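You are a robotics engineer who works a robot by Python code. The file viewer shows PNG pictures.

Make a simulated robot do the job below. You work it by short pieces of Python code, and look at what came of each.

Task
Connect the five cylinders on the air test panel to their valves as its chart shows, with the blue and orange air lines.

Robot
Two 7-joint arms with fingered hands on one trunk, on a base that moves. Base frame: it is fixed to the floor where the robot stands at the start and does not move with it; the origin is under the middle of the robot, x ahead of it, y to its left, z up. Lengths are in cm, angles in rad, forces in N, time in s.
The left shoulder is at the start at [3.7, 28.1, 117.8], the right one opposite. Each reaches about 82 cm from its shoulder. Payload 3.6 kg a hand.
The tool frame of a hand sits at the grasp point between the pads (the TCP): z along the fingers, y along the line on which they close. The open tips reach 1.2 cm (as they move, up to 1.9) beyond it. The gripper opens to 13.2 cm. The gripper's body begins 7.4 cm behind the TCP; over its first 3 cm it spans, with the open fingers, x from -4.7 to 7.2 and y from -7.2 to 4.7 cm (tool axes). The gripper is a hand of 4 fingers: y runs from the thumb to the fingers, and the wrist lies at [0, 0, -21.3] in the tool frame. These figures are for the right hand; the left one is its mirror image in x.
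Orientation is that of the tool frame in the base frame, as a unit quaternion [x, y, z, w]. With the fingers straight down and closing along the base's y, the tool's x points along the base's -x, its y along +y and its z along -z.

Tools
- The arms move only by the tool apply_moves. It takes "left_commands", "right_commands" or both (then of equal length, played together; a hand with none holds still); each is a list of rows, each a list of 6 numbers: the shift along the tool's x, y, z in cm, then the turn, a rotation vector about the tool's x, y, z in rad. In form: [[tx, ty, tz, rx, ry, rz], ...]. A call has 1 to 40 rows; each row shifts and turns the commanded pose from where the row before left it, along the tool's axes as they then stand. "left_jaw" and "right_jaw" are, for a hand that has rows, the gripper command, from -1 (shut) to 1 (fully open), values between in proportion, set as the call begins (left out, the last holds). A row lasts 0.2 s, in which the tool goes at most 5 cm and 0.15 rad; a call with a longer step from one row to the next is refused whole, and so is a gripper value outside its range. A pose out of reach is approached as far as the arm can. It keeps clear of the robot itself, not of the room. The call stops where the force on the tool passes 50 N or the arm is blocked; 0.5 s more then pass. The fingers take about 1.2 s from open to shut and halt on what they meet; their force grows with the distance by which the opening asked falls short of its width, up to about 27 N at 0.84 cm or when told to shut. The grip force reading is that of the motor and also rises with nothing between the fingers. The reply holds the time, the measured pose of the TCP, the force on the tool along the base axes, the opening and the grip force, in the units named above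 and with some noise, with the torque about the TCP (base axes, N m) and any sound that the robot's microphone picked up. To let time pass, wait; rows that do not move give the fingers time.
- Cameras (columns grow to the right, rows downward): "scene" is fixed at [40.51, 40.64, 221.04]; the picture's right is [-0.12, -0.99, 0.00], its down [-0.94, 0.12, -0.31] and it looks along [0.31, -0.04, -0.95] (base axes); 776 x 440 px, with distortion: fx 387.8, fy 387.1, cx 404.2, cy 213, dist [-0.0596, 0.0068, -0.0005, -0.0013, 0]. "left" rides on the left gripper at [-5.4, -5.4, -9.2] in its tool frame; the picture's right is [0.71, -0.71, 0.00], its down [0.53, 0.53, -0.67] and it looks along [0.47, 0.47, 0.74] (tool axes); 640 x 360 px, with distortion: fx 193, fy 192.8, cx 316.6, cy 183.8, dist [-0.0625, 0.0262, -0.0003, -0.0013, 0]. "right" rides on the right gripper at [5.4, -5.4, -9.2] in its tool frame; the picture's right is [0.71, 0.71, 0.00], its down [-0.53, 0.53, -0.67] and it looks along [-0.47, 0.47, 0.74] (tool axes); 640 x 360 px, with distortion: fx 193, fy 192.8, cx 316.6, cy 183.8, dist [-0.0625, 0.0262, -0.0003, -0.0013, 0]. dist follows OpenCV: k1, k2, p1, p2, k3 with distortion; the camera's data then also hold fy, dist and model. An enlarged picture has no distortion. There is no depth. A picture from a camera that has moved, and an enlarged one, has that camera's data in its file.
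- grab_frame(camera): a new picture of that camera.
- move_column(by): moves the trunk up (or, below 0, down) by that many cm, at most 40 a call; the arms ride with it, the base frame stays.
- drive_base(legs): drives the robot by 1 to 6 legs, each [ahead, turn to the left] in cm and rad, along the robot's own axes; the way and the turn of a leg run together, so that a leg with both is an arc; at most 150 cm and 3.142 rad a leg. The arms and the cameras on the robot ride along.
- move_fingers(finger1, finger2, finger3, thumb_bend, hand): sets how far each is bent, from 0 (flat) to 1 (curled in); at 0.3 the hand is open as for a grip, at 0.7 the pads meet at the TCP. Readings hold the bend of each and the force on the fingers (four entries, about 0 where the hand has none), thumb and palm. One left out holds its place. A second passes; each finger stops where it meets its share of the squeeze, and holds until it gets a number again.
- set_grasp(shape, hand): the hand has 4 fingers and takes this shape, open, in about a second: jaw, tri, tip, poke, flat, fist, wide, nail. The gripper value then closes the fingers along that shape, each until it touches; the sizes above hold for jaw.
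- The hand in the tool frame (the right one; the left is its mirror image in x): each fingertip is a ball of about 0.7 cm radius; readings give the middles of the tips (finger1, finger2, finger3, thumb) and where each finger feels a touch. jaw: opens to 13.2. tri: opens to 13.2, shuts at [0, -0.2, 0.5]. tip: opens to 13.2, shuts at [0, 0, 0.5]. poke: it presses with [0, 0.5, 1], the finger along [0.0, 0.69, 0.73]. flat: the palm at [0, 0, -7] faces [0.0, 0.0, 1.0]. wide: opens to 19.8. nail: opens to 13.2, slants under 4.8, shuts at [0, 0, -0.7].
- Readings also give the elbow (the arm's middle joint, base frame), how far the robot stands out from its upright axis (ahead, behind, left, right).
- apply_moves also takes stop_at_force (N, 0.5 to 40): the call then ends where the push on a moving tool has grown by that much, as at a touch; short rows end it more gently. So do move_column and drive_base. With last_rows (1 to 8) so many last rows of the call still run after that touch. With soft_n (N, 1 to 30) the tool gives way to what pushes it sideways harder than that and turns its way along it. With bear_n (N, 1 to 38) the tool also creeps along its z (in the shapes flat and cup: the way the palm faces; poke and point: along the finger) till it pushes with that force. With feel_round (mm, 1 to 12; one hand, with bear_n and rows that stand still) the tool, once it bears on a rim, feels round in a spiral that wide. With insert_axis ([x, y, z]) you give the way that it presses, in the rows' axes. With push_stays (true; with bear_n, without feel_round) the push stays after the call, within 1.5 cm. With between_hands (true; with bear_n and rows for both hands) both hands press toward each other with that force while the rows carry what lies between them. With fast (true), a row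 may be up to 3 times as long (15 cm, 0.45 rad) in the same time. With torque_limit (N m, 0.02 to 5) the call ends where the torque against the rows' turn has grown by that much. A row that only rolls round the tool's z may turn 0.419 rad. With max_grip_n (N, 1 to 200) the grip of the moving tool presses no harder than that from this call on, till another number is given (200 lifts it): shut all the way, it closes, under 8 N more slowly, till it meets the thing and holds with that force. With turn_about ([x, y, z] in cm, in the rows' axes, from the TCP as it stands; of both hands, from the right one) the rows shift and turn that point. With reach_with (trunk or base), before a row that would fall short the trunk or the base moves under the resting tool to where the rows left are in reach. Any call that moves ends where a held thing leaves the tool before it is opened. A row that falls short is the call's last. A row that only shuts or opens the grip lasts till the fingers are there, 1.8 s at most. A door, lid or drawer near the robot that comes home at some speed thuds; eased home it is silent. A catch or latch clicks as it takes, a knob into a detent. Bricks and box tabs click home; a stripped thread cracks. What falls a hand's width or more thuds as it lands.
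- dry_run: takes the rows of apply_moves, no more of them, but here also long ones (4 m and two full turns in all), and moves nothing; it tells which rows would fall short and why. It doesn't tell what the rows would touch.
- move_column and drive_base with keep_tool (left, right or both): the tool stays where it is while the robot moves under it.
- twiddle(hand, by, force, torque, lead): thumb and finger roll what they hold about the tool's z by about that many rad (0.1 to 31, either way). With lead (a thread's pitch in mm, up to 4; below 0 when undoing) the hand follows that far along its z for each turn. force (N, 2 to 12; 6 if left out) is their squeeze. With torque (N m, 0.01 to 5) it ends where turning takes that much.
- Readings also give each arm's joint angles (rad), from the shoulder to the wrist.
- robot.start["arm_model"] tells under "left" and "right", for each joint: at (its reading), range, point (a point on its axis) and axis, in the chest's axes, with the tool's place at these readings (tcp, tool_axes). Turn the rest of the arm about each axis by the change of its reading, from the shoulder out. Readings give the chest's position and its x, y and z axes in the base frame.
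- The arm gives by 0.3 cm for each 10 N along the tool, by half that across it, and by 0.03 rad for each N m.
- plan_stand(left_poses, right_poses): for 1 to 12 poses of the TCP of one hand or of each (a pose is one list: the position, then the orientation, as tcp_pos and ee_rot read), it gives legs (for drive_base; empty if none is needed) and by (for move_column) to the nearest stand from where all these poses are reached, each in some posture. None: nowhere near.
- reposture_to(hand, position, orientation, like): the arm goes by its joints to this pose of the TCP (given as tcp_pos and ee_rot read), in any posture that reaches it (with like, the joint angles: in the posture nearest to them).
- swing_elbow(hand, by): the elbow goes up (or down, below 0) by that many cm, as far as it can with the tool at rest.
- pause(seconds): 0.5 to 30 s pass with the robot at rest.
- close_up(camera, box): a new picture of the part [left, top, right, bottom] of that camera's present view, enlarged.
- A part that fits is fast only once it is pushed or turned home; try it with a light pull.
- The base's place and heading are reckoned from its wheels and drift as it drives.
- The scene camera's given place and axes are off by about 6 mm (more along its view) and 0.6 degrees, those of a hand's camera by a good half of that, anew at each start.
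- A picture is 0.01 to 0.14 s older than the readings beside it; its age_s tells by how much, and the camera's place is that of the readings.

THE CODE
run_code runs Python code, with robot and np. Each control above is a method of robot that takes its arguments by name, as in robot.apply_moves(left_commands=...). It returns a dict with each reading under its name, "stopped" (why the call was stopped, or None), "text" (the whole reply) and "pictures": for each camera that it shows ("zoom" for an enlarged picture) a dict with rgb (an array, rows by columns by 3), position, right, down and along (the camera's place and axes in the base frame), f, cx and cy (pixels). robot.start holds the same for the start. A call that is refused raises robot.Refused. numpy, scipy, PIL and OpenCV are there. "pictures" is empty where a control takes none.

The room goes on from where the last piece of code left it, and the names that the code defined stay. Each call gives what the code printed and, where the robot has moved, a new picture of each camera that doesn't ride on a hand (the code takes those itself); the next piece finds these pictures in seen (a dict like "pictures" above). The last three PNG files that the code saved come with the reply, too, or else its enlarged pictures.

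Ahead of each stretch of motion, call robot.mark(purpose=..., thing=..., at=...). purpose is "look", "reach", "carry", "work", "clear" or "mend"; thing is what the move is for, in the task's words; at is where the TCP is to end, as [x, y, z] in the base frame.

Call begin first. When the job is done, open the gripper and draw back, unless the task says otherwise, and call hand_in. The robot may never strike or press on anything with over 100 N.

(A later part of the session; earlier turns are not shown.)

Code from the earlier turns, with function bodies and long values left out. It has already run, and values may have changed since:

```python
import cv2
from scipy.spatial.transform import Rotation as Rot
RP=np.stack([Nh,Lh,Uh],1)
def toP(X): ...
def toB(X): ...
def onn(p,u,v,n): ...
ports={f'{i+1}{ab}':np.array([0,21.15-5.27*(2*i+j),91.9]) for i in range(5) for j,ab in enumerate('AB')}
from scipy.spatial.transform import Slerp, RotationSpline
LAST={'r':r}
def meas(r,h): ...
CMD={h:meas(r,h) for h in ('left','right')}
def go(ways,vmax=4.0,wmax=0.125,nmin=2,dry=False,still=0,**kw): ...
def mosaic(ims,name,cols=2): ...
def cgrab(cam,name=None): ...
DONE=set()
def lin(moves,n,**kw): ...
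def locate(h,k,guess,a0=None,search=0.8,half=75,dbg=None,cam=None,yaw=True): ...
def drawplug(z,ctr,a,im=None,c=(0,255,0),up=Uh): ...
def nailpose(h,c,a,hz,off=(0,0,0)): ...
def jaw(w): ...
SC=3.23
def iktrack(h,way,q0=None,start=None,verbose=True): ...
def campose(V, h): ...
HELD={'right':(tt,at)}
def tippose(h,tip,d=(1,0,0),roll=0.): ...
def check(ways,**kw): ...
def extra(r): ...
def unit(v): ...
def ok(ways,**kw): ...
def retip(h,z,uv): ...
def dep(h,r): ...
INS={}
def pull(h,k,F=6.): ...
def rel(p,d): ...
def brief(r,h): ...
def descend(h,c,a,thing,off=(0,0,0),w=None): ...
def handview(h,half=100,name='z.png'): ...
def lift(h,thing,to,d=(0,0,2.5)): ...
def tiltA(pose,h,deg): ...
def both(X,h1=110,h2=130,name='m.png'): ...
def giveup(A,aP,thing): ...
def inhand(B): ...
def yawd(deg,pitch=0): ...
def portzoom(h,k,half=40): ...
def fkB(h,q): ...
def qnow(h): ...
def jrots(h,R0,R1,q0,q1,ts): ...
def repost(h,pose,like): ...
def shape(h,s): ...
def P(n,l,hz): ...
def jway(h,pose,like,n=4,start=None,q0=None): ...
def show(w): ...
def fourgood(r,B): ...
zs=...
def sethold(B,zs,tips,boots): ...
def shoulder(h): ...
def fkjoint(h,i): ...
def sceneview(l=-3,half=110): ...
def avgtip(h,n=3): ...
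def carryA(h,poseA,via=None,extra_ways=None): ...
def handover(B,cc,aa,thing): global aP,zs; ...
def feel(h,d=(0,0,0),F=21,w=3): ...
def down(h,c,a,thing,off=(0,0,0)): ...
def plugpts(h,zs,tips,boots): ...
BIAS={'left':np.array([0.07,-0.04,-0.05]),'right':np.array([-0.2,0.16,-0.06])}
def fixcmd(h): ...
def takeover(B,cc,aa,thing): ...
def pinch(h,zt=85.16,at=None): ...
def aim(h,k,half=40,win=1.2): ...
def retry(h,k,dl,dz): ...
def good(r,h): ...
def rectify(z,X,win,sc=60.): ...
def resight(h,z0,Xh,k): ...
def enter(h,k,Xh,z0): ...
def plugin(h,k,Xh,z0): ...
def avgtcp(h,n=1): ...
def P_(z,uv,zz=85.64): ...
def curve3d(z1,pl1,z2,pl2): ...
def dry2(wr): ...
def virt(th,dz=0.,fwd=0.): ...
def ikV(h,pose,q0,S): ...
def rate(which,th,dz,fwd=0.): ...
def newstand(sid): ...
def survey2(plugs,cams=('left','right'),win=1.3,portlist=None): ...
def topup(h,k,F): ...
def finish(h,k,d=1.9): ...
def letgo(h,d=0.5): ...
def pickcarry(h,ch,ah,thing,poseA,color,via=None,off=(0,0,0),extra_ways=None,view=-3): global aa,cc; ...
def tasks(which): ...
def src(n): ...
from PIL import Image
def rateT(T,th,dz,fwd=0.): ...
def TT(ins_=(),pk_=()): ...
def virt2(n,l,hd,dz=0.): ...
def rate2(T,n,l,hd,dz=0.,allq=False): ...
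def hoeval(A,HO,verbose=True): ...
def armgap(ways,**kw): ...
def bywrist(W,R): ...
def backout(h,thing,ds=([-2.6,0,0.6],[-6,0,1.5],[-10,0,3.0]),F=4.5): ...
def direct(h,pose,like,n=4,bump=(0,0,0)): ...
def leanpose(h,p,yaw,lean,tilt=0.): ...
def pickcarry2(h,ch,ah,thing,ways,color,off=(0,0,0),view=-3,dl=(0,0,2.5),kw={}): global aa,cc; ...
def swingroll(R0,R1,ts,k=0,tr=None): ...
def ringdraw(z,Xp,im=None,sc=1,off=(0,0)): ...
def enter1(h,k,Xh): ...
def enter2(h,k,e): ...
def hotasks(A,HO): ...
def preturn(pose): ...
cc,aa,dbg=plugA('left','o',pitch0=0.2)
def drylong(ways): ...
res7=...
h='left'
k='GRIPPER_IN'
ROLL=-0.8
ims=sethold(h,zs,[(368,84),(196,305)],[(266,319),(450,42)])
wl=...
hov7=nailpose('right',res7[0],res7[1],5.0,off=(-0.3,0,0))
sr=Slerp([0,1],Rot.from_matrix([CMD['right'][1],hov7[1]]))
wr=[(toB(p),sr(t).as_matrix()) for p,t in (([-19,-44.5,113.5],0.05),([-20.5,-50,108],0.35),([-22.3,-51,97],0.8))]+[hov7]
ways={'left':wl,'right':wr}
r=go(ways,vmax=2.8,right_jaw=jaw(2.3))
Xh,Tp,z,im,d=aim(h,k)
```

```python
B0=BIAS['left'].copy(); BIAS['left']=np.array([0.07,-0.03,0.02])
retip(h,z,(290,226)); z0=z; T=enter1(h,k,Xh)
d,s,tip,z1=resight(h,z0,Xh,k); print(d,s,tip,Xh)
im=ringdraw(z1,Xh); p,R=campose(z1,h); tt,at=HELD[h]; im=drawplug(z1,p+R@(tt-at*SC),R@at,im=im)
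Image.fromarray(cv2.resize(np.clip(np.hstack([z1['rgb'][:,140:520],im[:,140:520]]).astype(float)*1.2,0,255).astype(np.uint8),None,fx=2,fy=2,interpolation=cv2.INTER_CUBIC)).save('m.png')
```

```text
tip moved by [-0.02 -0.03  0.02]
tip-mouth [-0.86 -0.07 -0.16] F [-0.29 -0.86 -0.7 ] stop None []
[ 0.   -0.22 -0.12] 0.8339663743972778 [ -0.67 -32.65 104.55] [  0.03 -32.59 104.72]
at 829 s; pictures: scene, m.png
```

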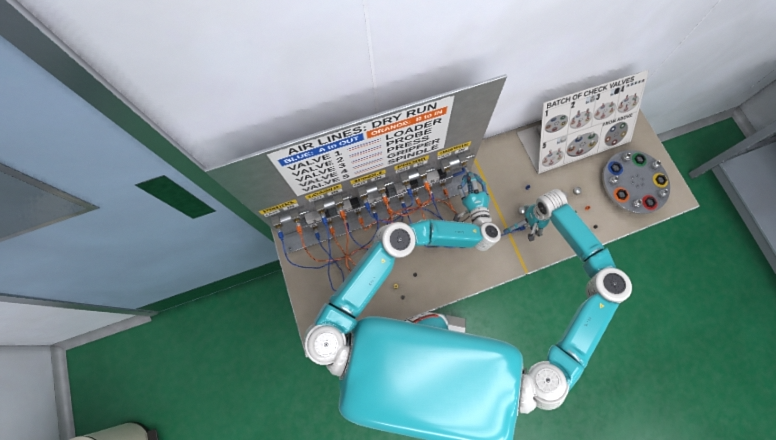

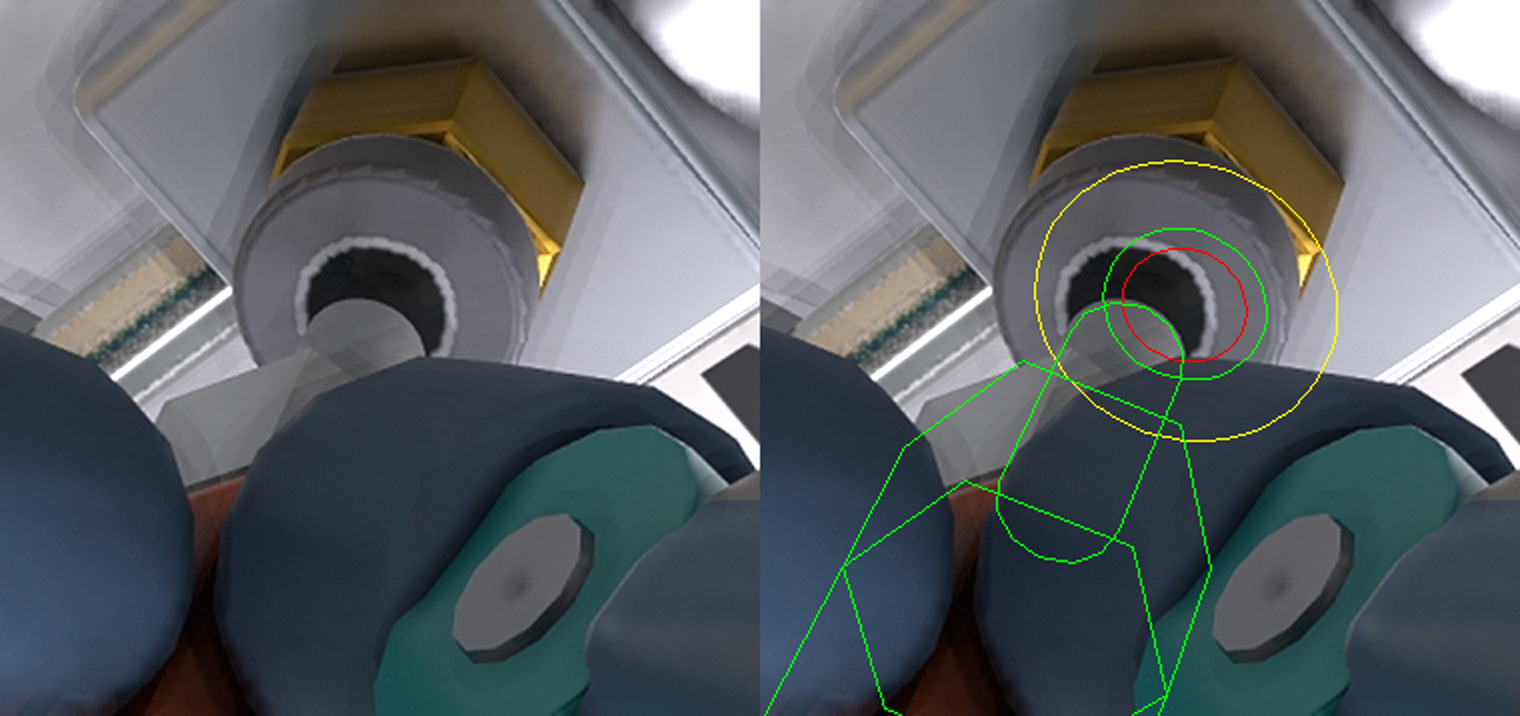

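```python
def errnow(h,z1,uv,n=5):
    """offset tip - hole, with the camera's place averaged over several still readings"""
    ps=[cgrab(h)['position'] for _ in range(n)]+[z1['position']]; zz=dict(z1); zz['position']=np.mean(ps,0); sh=zz['position']-z1['position']
    p,R=campose(z1,h); tip=toP(p+sh+R@HELD[h][0]); X1=toP(onn(zz,uv[0],uv[1],0)); INS['X']=X1+BIAS[h]; return tip-(X1+BIAS[h])
e=errnow(h,z1,(328.5,157.5)); print(e)
T=enter2(h,k,e); ims=[portzoom(h,k,30)['rgb']]; done=False
if T[0]>0.42: done=finish(h,k,d=1.55); ims.append(portzoom(h,k)['rgb'])
mosaic(ims+[cgrab(h)['rgb'],sceneview(-28,60)],'m.png')
```

```text
[-0.74  0.19 -0.08]
tip-mouth [ 0.43  0.09 -0.05] F [-3.24  2.53  0.8 ] stop stopped in row 6 (left hand): the force on the tool changed by as much as was asked; the commanded pose now lies on the row's line, as far along as the tool got []
tip-mouth [ 0.56 -0.09  0.  ] F [-20.86   5.27   0.6 ] stop None []
NOT DONE ['1A', '1B', '2A', '2B', '3A', '3B', '4A', '4B', '5A', '5B', 'LOADER_IN', 'LOADER_OUT', 'PRESS_IN', 'PRESS_OUT', 'PROBE_IN', 'PROBE_OUT', 'SPINDLE_IN', 'SPINDLE_OUT']
at 832 s; pictures: scene, m.png
```

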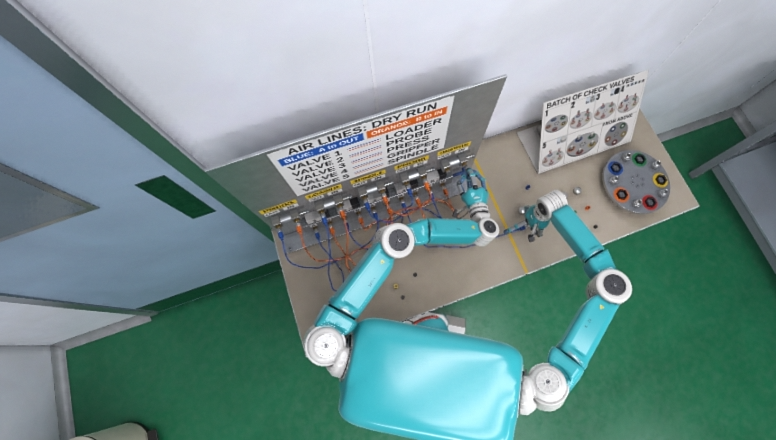

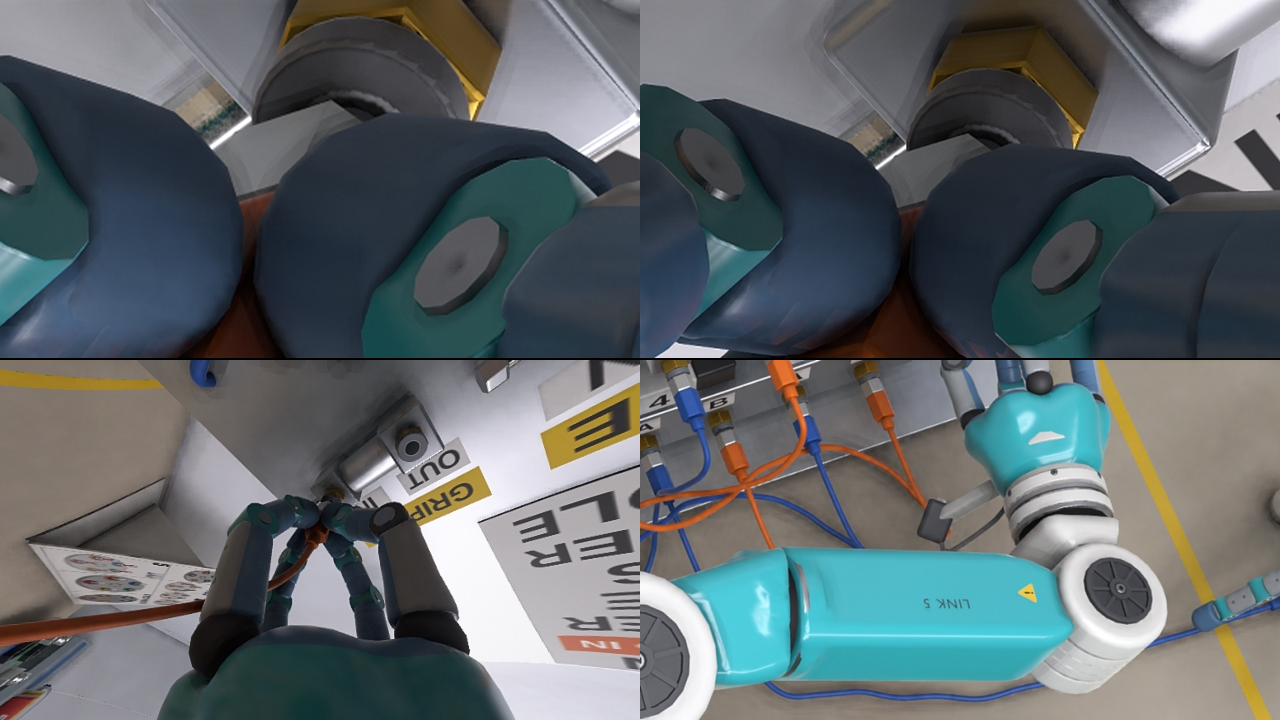

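```python
r=LAST['r']; print(r['text']); print(toP(CMD[h][0]),toP(meas(r,h)[0]),Rot.from_matrix(meas(r,h)[1]@CMD[h][1].T).as_rotvec()@RP)
rows=[[float(x) for x in np.r_[CMD[h][1].T@(RP@np.array([0.3,0,0])),0,0,0]]]*4
print(robot.dry_run(left_commands=rows)['text'].split('\n')[0])
```

```text
clock: 832.2
left_tcp_pos: [87.44, 11.78, 104.76]
left_ee_rot: [0.771, 0.01, 0.637, 0.011]
left_contact_force: [-21.5, 0.8, 0.6]
left_wrist_torque: [-0.01, 0.02, 0.09]
left_grip_width: 1.16
left_grip_force: 15.9
left_shape: jaw
left_bend: [0.68, 0.68, 0.69, 0.67]
left_finger forces: [15.0, 14.7, 17.1, 0.0, 26.2, 0.0]
left_fingertips: [[-1.12, 0.02, 0.42], [0.0, 1.16, 0.53], [0.95, -0.04, 0.43], [-0.04, -0.97, 0.43]]
left_touch: [[-0.79, 0.08, 0.45], [-0.08, 0.8, 0.44], [0.61, -0.15, 0.5], [0.04, -0.7, 0.55]]
left_joint angles: [1.644, 0.019, -1.663, 1.031, 0.382, -1.552, 0.387]
left_elbow: [65.27, 39.23, 118.35]
right_tcp_pos: [71.67, -9.64, 89.96]
right_ee_rot: [0.631, 0.776, -0.001, -0.002]
right_contact_force: [-0.4, -0.5, 1.2]
right_wrist_torque: [0.03, -0.01, 0.01]
right_grip_width: 2.27
right_grip_force: 0.0
right_shape: nail
right_bend: [0.06, 0.69, 0.06, 0.57]
right_finger forces: [0.0, 0.0, 0.1, 0.0, 0.1, 0.0]
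right_fingertips: [[9.59, 0.0, -0.98], [0.01, 1.77, -0.67], [-9.61, -0.02, -0.87], [0.02, -1.8, -0.61]]
right_joint angles: [1.306, 0.853, -1.351, 1.267, 1.559, -1.375, 0.134]
right_elbow: [44.3, -16.51, 116.94]
left joints allow a turn about the tool's z of: [0.873, -3.142]
trunk travel left (down, up): [-46.1, 21.5]
robot x, y, heading: [28.28, 34.73, -0.33]
stands out: [65.0, 25.9, 35.5, 50.2]
chest position: [28.69, 34.53, 118.38]
chest axes: [[0.9461, -0.3236, -0.016], [0.3237, 0.9462, 0.0006], [0.015, -0.0058, 0.9999]]
[ -1.63 -32.61 104.69] [ -3.04 -32.74 104.76] [ 0.    0.01 -0.01]
every row is in reach
at 832 s; pictures: scene
```

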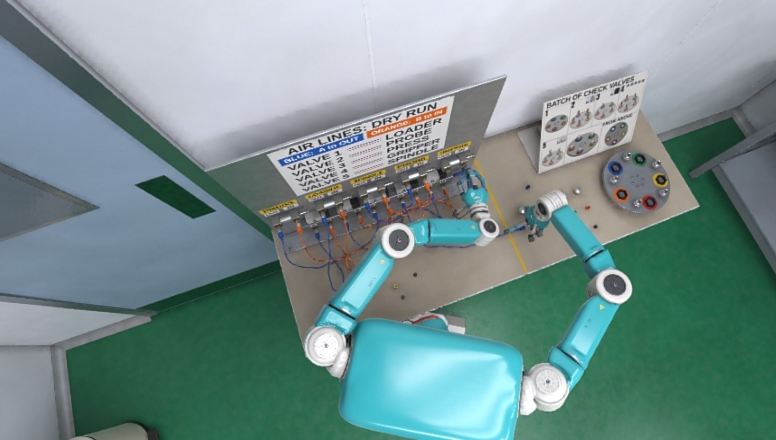

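```python
r=lin({h:[0.1,0.15,0]},2); T=dep(h,r); snap=any('snap' in l for l in extra(r))
if not snap:
    r=lin({h:[0.8,0,0]},4,stop_at_force=10); T=dep(h,r); snap=any('snap' in l for l in extra(r))
print(snap); mosaic([portzoom(h,k)['rgb'],cgrab(h)['rgb']],'m.png')
```

```text
tip-mouth [ 1.14 -0.07  0.  ] F [-15.57   5.16  -0.4 ] stop None ['heard: snap']
True
at 833 s; pictures: scene, m.png
```

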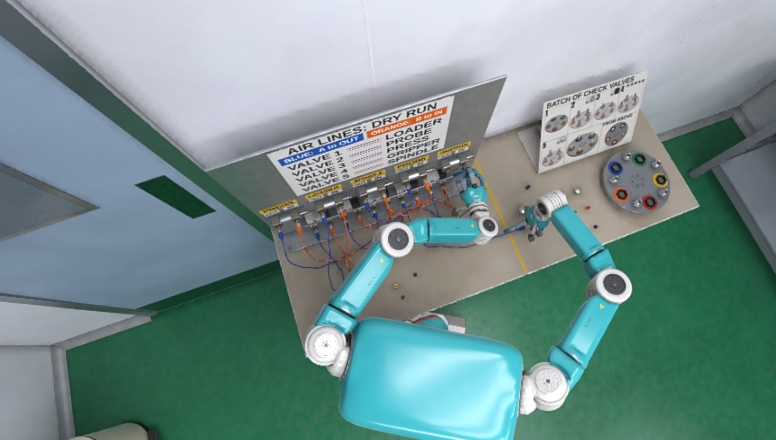

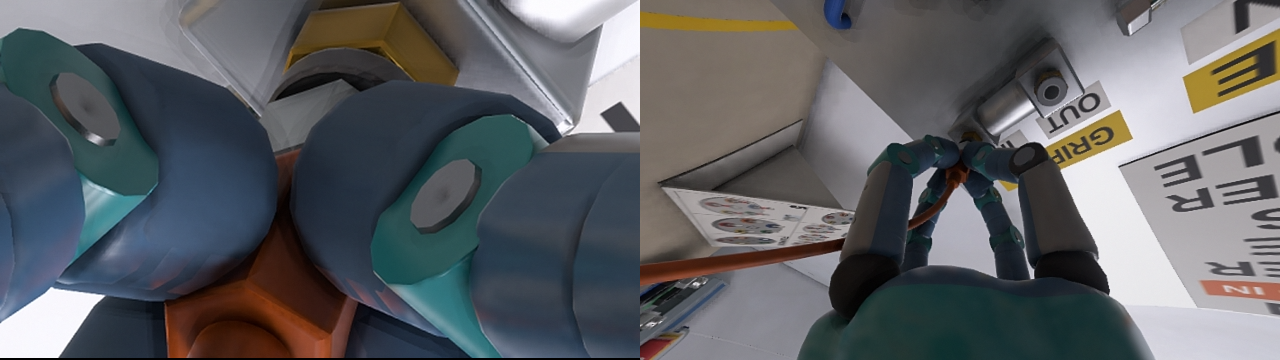

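```python
T,F=pull(h,k)
if F<4: T,F=topup(h,k,F)
print(T,F,extra(LAST['r']))
if F>3.5 and T[0]>0.75: DONE.add(k)
BIAS['left']=B0
mosaic([portzoom(h,k)['rgb'],cgrab('right')['rgb']],'m.png'); print(len(DONE))
```

```text
tip-mouth [ 1.05  0.07 -0.05] F [ 2.31 -0.7  -0.6 ] stop None []
tip-mouth [ 1.13  0.22 -0.08] F [ 7.84 -1.57  0.3 ] stop None []
[ 1.13  0.22 -0.08] 7.844852110388529 []
19
at 835 s; pictures: scene, m.png
```

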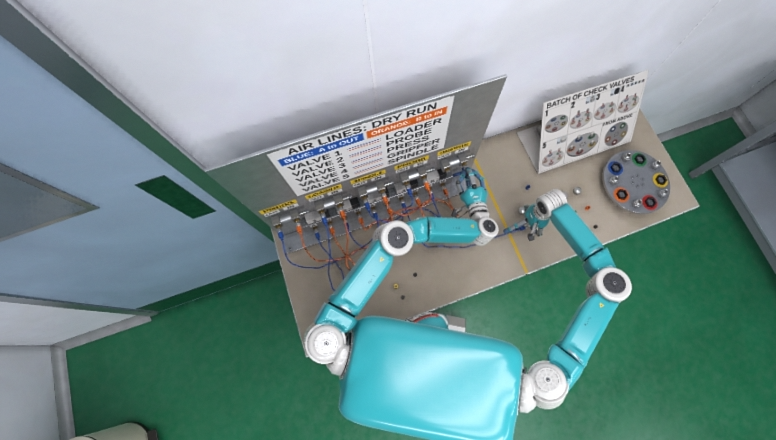

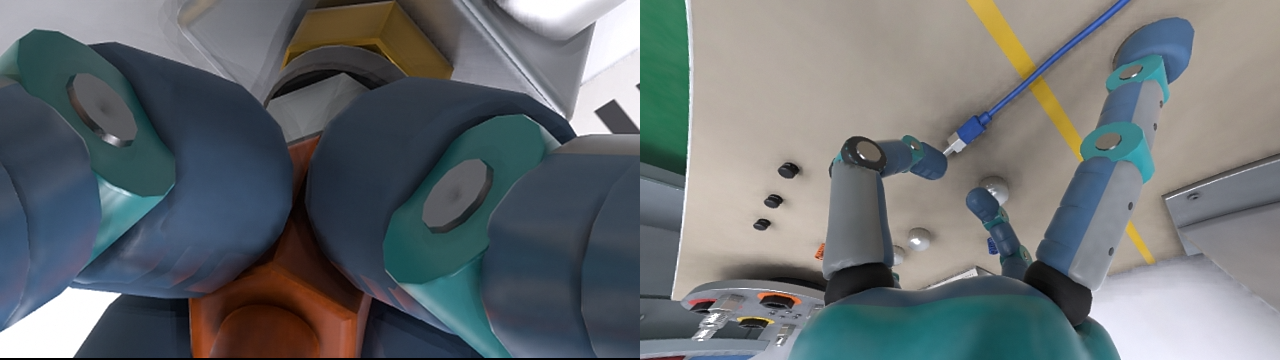

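```python
r=backout('left','orange air line in GRIPPER IN',ds=([-2.6,0.8,0.9],[-5.5,2.4,2.6],[-8,4.2,4.4]))
fixcmd('left'); print(qnow('left'))
dbg=[]; res=locate('right',7,res7[0],a0=res7[1],search=1.0,dbg=dbg); print(res)
mosaic([cgrab('left')['rgb'],sceneview(-30,80),dbg[0]],'m.png')
```

```text
left TCP [ -2.56 -32.51 104.81] F [-0.41 -0.01  0.2 ] ff [0.0, 0.0, 0.0, 0.0, 0.0, 0.0] tips [-0.05  2.36  0.51] [ 0.09 -2.48  0.49] side -2.52 2.33 [] 
left TCP [-10.64 -28.35 109.04] F [-0.38 -0.33 -0.2 ] ff [0.1, 0.0, 0.0, 0.0, 0.1, 0.1] tips [0.   2.54 0.46] [ 0.02 -2.62  0.48] side -2.52 2.64 [] 
[]
left cmd offset [ 0.15 -0.06  0.09]
[ 1.73  0.12 -1.58  1.47  0.44 -1.91  0.45]
(array([-22.72, -49.01,  85.64]), array([-0.01, -1.  ,  0.  ]), 0.93)
at 841 s; pictures: scene, m.png
```

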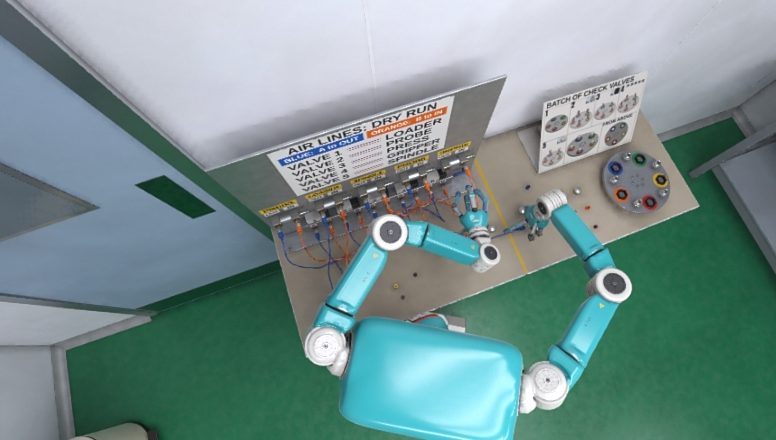

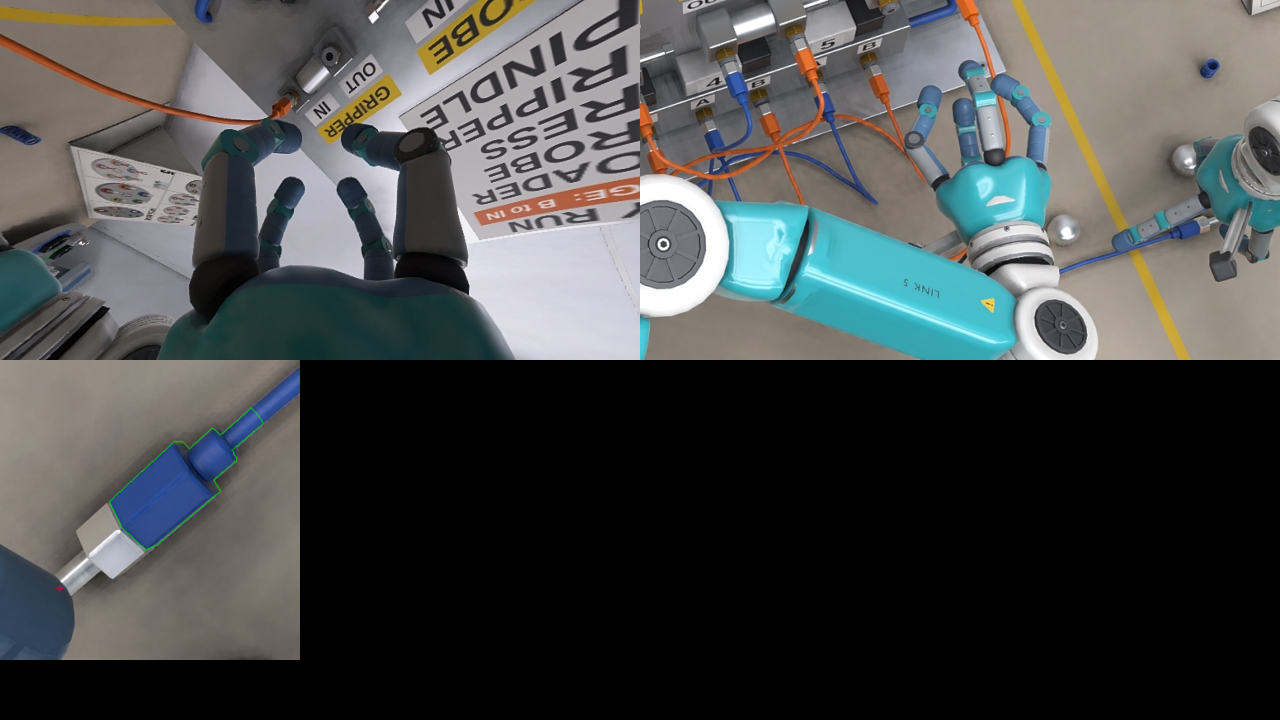

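```python
ch,ah,_=res
HO=dict(l=-35,n=-22,z=105,ang=55); poseA,G,pW=hoeval('right',HO); W1=toP(pW[0]-pW[1]@[0,0,21.3]); Wa=toP(CMD['left'][0]-CMD['left'][1]@[0,0,21.3]); print(Wa,W1)
sb=Slerp([0,1],Rot.from_matrix([CMD['left'][1],pW[1]]))
wB=[bywrist(Wa+(W1-Wa)*t+[b,0,0.5*b],sb(u).as_matrix()) for t,u,b in ((0.35,0.35,1.0),(0.72,0.75,1.0))]+[pW]
wA=[leanpose('right',[-23.2,-48.5,94],-88,0,2),leanpose('right',[-23.5,-42,102],-74,0,6),poseA]
ways={'right':wA,'left':wB}; print(check(ways,vmax=3.0),armgap(ways,vmax=3.0),[toP(x[0]).round(1) for x in wB]); iktrack('left',wB)
robot.mark(purpose='reach',thing='blue air line (free plug, for GRIPPER OUT)',at=[float(x) for x in nailpose('right',ch,ah,0.3)[0]])
r=go({'right':[nailpose('right',ch,ah,2.5)]},vmax=1.0); brief(r,'right')
dbg=[]; res2=locate('right',7,ch,a0=ah,dbg=dbg); print(res2)
mosaic([dbg[0],cgrab('right')['rgb']],'m.png')
```

```text
{'l': -35, 'n': -22, 'z': 105, 'ang': 55}  A e0.0 q2 0.81 q4 1.49 q6 -1.49| Aup e0.0 q2 0.77 q4 1.23 q6 -1.62| W e0.0 q2 0.26 q4 2.17 q6 -1.66| G e0.0 q2 0.22 q4 1.84 q6 -1.40| elbowB [-15.   2. 124.]
[-31.12 -24.13 113.08] [-39.77  -9.62 116.13]
every row is in reach [12.8 13.1 13.2 13.2 13.3 13.2 11.3  9.4  7.8  6.4  5.8  5.9  6.2] [array([-14.5, -28.7, 111. ]), array([-21.7, -28.2, 110.5]), array([-28.3, -26. , 108.8])]
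left err 0.00 min|q6| 1.79 [ 1.84  0.22 -1.65  1.75  0.45 -1.79  0.23] elbow [-16.2    1.35 126.26]
left err 0.00 min|q6| 1.63 [ 1.96  0.27 -1.69  2.    0.48 -1.63 -0.02] elbow [-16.81   2.09 130.19]
left err 0.00 min|q6| 1.57 [ 2.03  0.24 -1.69  2.17  0.53 -1.57 -0.14] elbow [-18.32   1.52 132.07]
right TCP [-22.69 -50.39  87.42] F [-0.08  0.12  0.  ] ff [0.0, 0.0, 0.0, 0.1, 0.0, 0.0] tips [ 0.01  1.77 -0.67] [ 0.02 -1.8  -0.61] side 9.59 -9.61 [] 
(array([-22.69, -49.01,  85.64]), array([-0.01, -1.  ,  0.  ]), 0.94)
at 843 s; pictures: scene, m.png
```

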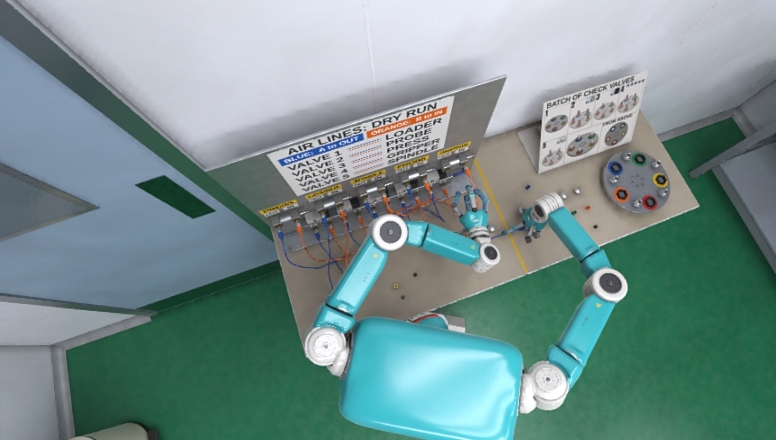

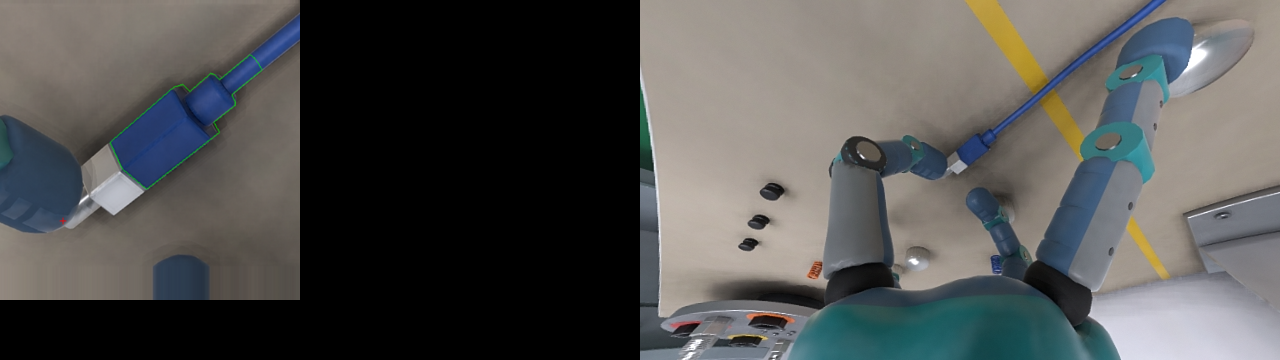

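```python
wB=[bywrist(Wa+(W1-Wa)*t+[b,0,0.5*b],sb(u).as_matrix()) for t,u,b in ((0.5,0.52,1.0),(0.9,0.92,0.4))]+[pW]
ways={'right':wA,'left':wB}; print(armgap(ways,vmax=3.0))
ch,ah,_=res2
done=pickcarry2('right',ch,ah,'blue air line (free plug, for GRIPPER OUT)',ways,'b',view=-32,kw=dict(left_jaw=jaw(4.8))); print(done,qnow('left'),qnow('right'))
```

```text
[12.7 13.  13.3 13.5 13.7 13.3 13.1 12.1 10.7  9.5  8.6  7.5  6.6  6.2]
right TCP [-22.73 -50.41  85.25] F [ 0.01 -0.92  0.5 ] ff [0.0, 0.1, 0.0, 0.1, 0.0, 0.0] tips [ 0.01  1.77 -0.67] [ 0.02 -1.8  -0.61] side 9.59 -9.61 [] 
tcp [-22.63 -50.47  85.21] move [-0.07  0.19 -0.05]
right TCP [-22.61 -50.11  85.31] F [-0.66  0.24  2.2 ] ff [0.0, 3.1, 1.8, 0.0, 3.0, 0.0] tips [-0.02  1.07 -0.75] [ 0.06 -1.08 -0.78] side 9.18 -8.77 [] 
[None, [-0.02, 0.67, -0.47], [-8.78, 0.02, 0.26], [-0.03, -0.69, -0.48]]
right TCP [-22.81 -50.17  87.68] F [ 0.05  0.71 -0.5 ] ff [0.0, 3.2, 0.0, 0.0, 3.0, 0.1] tips [-0.02  1.07 -0.75] [ 0.06 -1.08 -0.78] side 8.26 -7.94 [] 
[None, [-0.05, 0.68, -0.3], None, [-0.04, -0.56, -0.5]]
right TCP [-21.91 -35.05 104.78] F [-0.58  0.64  0.6 ] ff [0.0, 3.4, 0.0, 0.0, 3.2, 0.0] tips [-0.02  1.07 -0.75] [ 0.06 -1.08 -0.78] side 7.95 -7.91 [] 
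[]
A-held: centre [-22.58 -34.16 105.55] yaw/pitch [-56.    -3.07] q 4.48 shift [-0.08  0.15] pinch at s=1.99
True [ 2.03  0.24 -1.69  2.17  0.53 -1.57 -0.14] [ 1.54  0.76 -1.21  1.48  1.8  -1.67 -0.1 ]
at 850 s; pictures: scene, m.png
```

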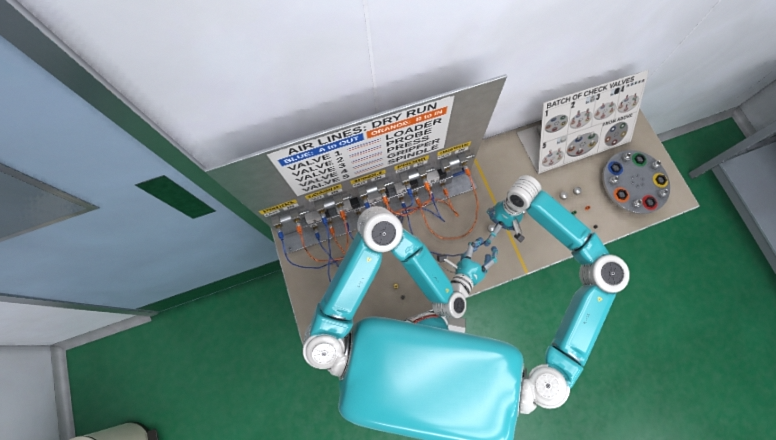

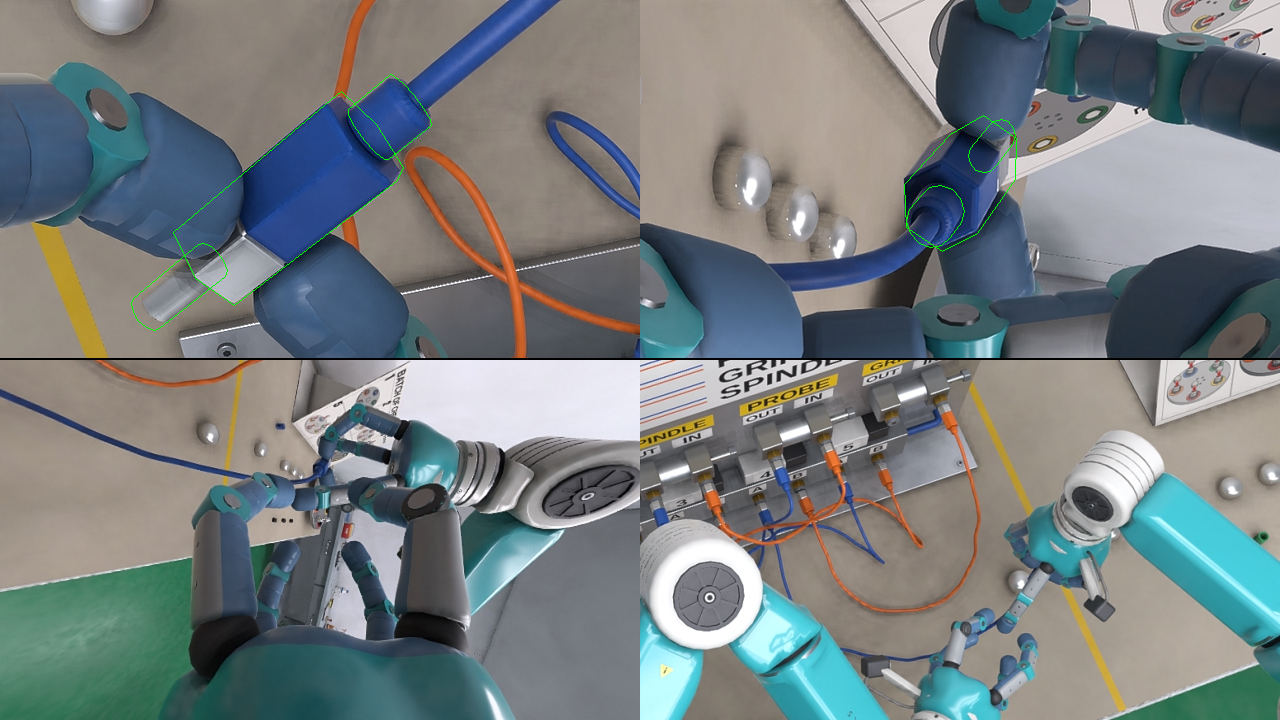

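```python
print(handover('left',cc,aa,'blue air line (plug for GRIPPER OUT)')); r=LAST['r']; print(qnow('left'),qnow('right'),toP(np.array(r['left_elbow'])))
```

```text
pre-grasp error [0.02 0.1  0.02]
left TCP [-23.27 -33.49 105.91] F [-0.17  0.14  0.  ] ff [0.1, 0.0, 0.0, 0.1, 0.0, 0.1] tips [0.01 2.06 0.37] [-0.01 -2.24  0.4 ] side -2.07 2.27 [] 
right TCP [-21.94 -35.03 104.77] F [0.24 0.15 1.1 ] ff [0.0, 3.5, 0.1, 0.0, 3.4, 0.1] tips [-0.01  1.15 -0.77] [ 0.06 -1.08 -0.78] side 7.95 -7.91 [] 
left TCP [-23.24 -33.52 105.9 ] F [ 1.06 -1.76  0.8 ] ff [15.1, 13.5, 12.3, 0.2, 12.3, 0.1] tips [-0.05  0.96  0.42] [-0.02 -0.96  0.47] side -1.42 0.63 [] 
right TCP [-21.98 -35.06 104.77] F [-0.47  1.63 -1.3 ] ff [0.0, 3.9, 0.0, 0.0, 3.4, 0.1] tips [-0.01  1.14 -0.75] [ 0.06 -1.08 -0.78] side 7.95 -7.91 [] 
[[-1.42, -0.05, 0.5], [-0.05, 0.96, 0.42], [0.63, -0.03, 0.33], [-0.02, -0.96, 0.47]]
left TCP [-23.27 -33.48 105.92] F [ 0.33 -0.38  0.3 ] ff [15.6, 13.8, 11.8, 0.0, 11.9, 0.1] tips [0.05 0.93 0.38] [-0.02 -0.86  0.53] side -1.42 0.63 [] 
right TCP [-19.67 -38.26 111.89] F [-0.7   0.56 -1.5 ] ff [0.0, 0.1, 0.0, 0.0, 0.1, 0.0] tips [-0.01  1.91 -0.73] [ 0.01 -1.9  -0.73] side 9.33 -9.53 [] 
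True
[ 1.94  0.22 -1.73  1.82  0.53 -1.23 -0.32] [ 1.66  0.72 -1.16  1.22  1.83 -1.82 -0.26] [-17.3    1.42 129.64]
at 857 s; pictures: scene, m.png
```

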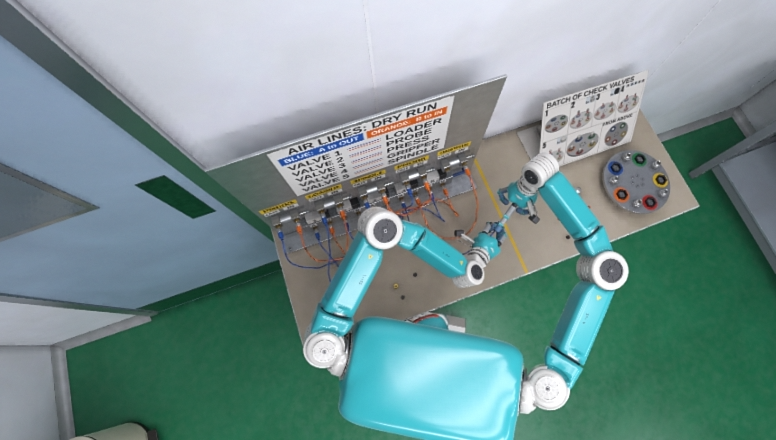

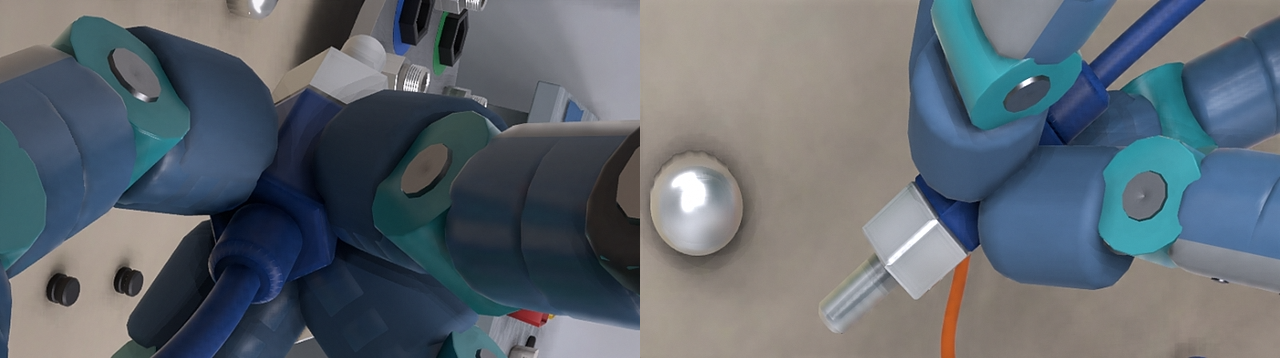

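```python
h='left'; k='GRIPPER_OUT'
ims=sethold(h,zs,[(362,58),(192,319)],[(238,275),(454,76)])
wl=[tippose(h,[-19,-34.8,105.6],yawd(-52,-3)),tippose(h,[-14.5,-31.3,106.3],yawd(-41,-1)),tippose(h,[-8,-28,106.1],yawd(-21,0)),tippose(h,ports[k]+[-2,0,0])]
pE=leanpose('right',[-36,-54,110],-80,0,0); sr=Slerp([0,1],Rot.from_matrix([CMD['right'][1],pE[1]]))
wr=[(toB(p),sr(t).as_matrix()) for p,t in (([-19.5,-43.5,113.5],0.05),([-24,-50,113],0.35),([-31,-53.5,111.5],0.75))]+[pE]
ways={'left':wl,'right':wr}; print(armgap(ways,vmax=2.8))
ok({'left':wl+[tippose(h,ports[k]+[2.8,0,0])],'right':wr+[pE]},vmax=2.8); iktrack(h,wl)
robot.mark(purpose='carry',thing='blue air line to GRIPPER OUT',at=[float(x) for x in tippose(h,ports[k]+[1.3,0,0])[0]])
r=go(ways,vmax=2.8); brief(r,h); brief(r,'right'); print(extra(r),qnow(h),toP(np.array(r['left_elbow'])))
Xh,Tp,z,im,d=aim(h,k); print(Xh-ports[k],Tp)
mosaic([z['rgb'],im,cgrab(h)['rgb'],sceneview(-30,90)],'m.png')
```

```text
tip [-20.92 -36.6  104.97] yaw/pitch [-56.43  -6.99] tool tip [ 0.37 -0.72  3.86] a [ 0.22 -0.22  0.95] shift [ 0.09 -0.02 -0.07] res 0.6
[ 5.8  7.9 10.3 12.7 15.5 18.3 20.4 21.9 22.8 21.6 19.9 18.7 18.1]
left err 0.00 min|q6| 1.35 [ 1.93  0.24 -1.76  1.87  0.48 -1.35 -0.25] elbow [-16.9    1.54 129.26]
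left err 0.00 min|q6| 1.43 [ 1.92  0.26 -1.77  1.88  0.53 -1.51 -0.19] elbow [-16.24   2.23 129.31]
left err 0.00 min|q6| 1.57 [ 1.88  0.22 -1.77  1.69  0.67 -1.68 -0.16] elbow [-16.63   1.25 127.57]
left err 0.00 min|q6| 1.71 [ 1.8   0.06 -1.77  1.22  0.79 -1.75 -0.23] elbow [-18.97  -1.55 123.44]
left TCP [ -5.99 -26.9  105.04] F [ 0.12  0.08 -0.4 ] ff [17.6, 14.6, 10.7, 0.0, 11.9, 0.1] tips [0.05 0.93 0.38] [-0.02 -0.86  0.53] side -1.48 0.63 [] 
right TCP [-35.92 -54.02 110.01] F [-0.06 -0.29 -0.1 ] ff [0.1, 0.1, 0.0, 0.0, 0.0, 0.0] tips [-0.01  1.91 -0.73] [ 0.01 -1.9  -0.73] side 9.25 -9.53 [] 
[] [ 1.81  0.07 -1.77  1.24  0.79 -1.76 -0.22] [-18.87  -1.37 123.72]
hole - nominal [-0.   -0.05  0.09] sd [0. 0. 0.] score 1.00 tip - hole [-2.    0.13 -0.03] model tip px [292. 236.]
[-0.   -0.05  0.09] [ -1.98 -26.64 104.61]
at 861 s; pictures: scene, m.png
```

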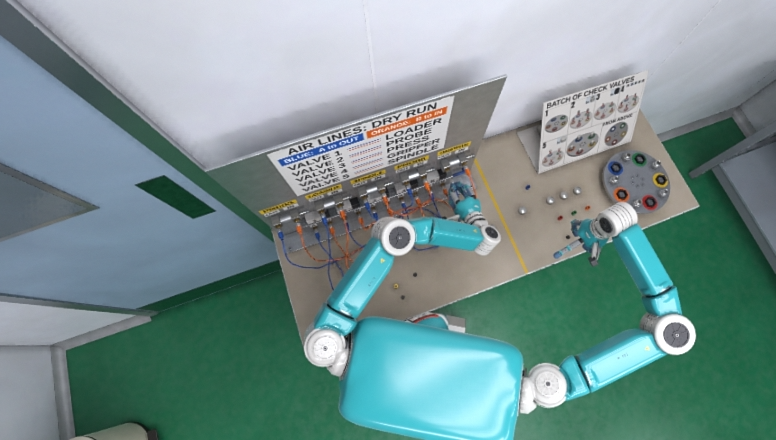

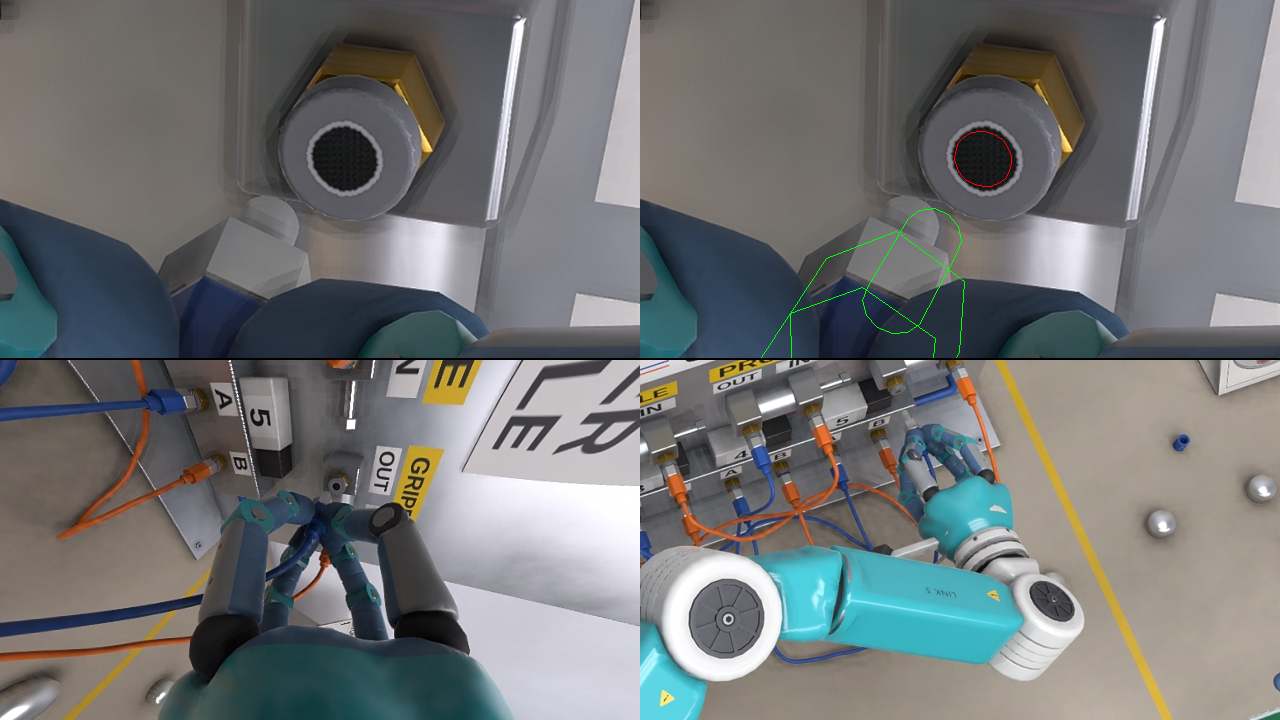

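```python
retip(h,z,(269,225)); z0=z; T=enter1(h,k,Xh)
d,s,tip,z1=resight(h,z0,Xh,k); print(d,s,tip,Xh)
im=ringdraw(z1,Xh+d); p,R=campose(z1,h); tt,at=HELD[h]; im=drawplug(z1,p+R@(tt-at*SC),R@at,im=im)
Image.fromarray(cv2.resize(np.clip(np.hstack([z1['rgb'][:,140:520],im[:,140:520]]).astype(float)*1.2,0,255).astype(np.uint8),None,fx=2,fy=2,interpolation=cv2.INTER_CUBIC)).save('m.png')
```

```text
tip moved by [-0.01  0.08 -0.23]
tip-mouth [-0.87 -0.09 -0.02] F [-0.68 -0.78 -0.3 ] stop None []
[ 0.   -0.03 -0.02] 0.9488310217857361 [ -0.52 -26.92 104.7 ] [  0.03 -26.77 104.64]
at 863 s; pictures: scene, m.png
```

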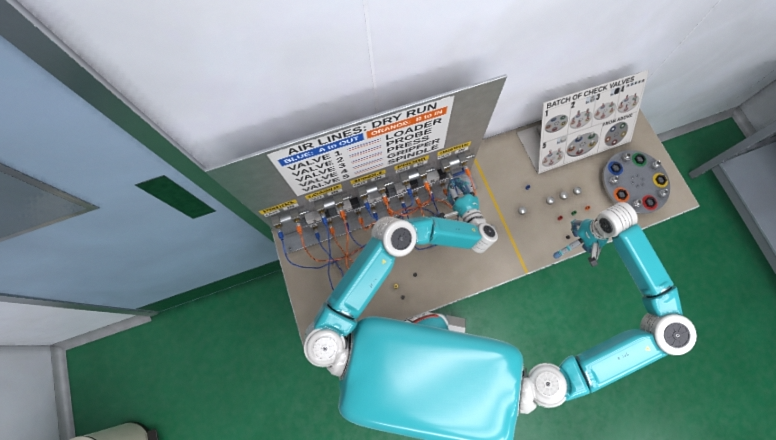

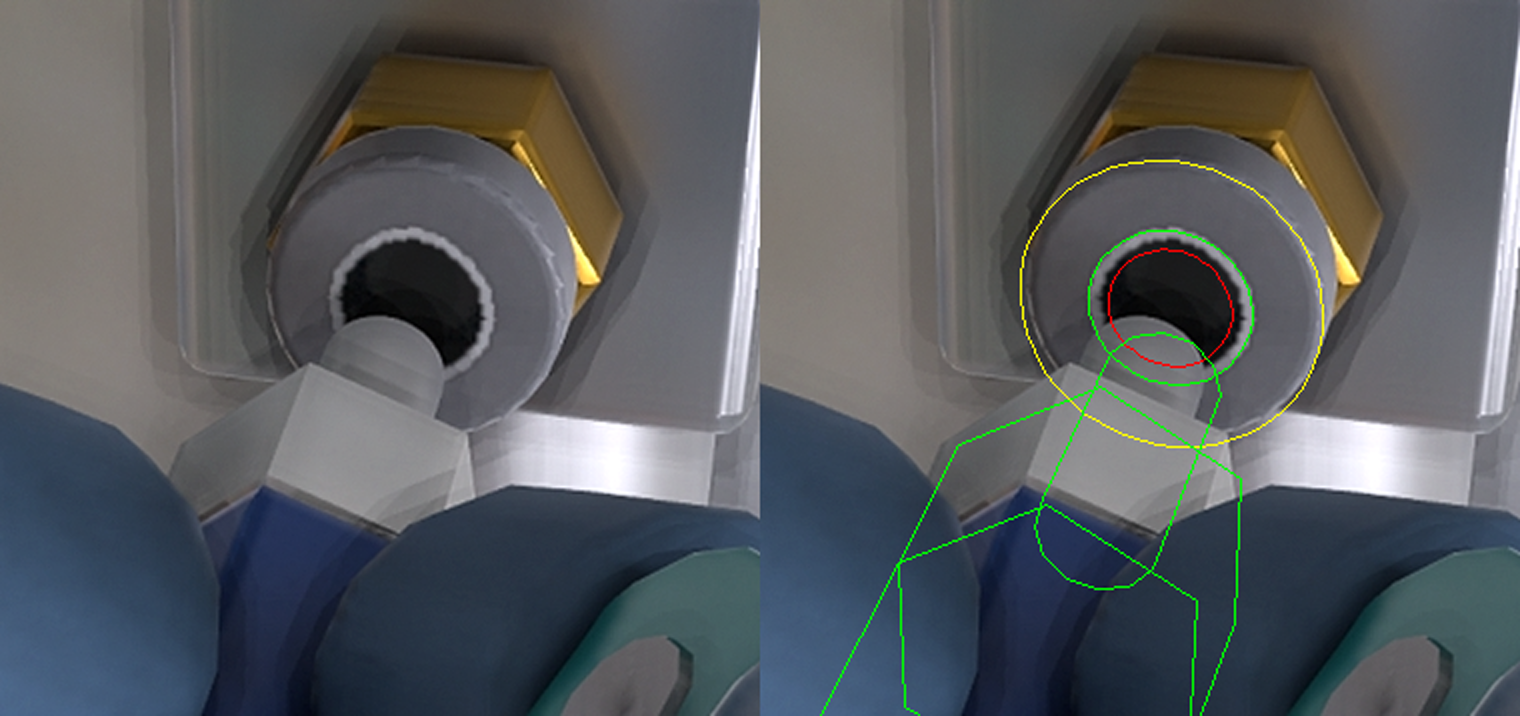

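```python
retip(h,z1,(331.5,187.5)); e=errnow(h,z1,(346,152.5)); print(e)
T=enter2(h,k,e); ims=[portzoom(h,k,30)['rgb']]; done=False
if T[0]>0.36: done=finish(h,k,d=1.8); ims.append(portzoom(h,k)['rgb'])
mosaic(ims+[cgrab(h)['rgb'],sceneview(-28,60)],'m.png')
```

```text
tip moved by [ 0.01  0.04 -0.09]
[-0.59 -0.06 -0.02]
tip-mouth [ 0.57 -0.12 -0.04] F [-8.26  0.12  0.8 ] stop None []
tip-mouth [ 1.42 -0.24 -0.14] F [-21.14   2.98   0.1 ] stop None ['heard: snap']
tip-mouth [ 1.27 -0.01 -0.11] F [ 0.8  -0.58 -0.5 ] stop None []
tip-mouth [ 1.23  0.14 -0.08] F [ 7.87 -1.47 -2.5 ] stop None []
DONE ['1A', '1B', '2A', '2B', '3A', '3B', '4A', '4B', '5A', '5B', 'GRIPPER_IN', 'GRIPPER_OUT', 'LOADER_IN', 'LOADER_OUT', 'PRESS_IN', 'PRESS_OUT', 'PROBE_IN', 'PROBE_OUT', 'SPINDLE_IN', 'SPINDLE_OUT']
at 868 s; pictures: scene, m.png
```

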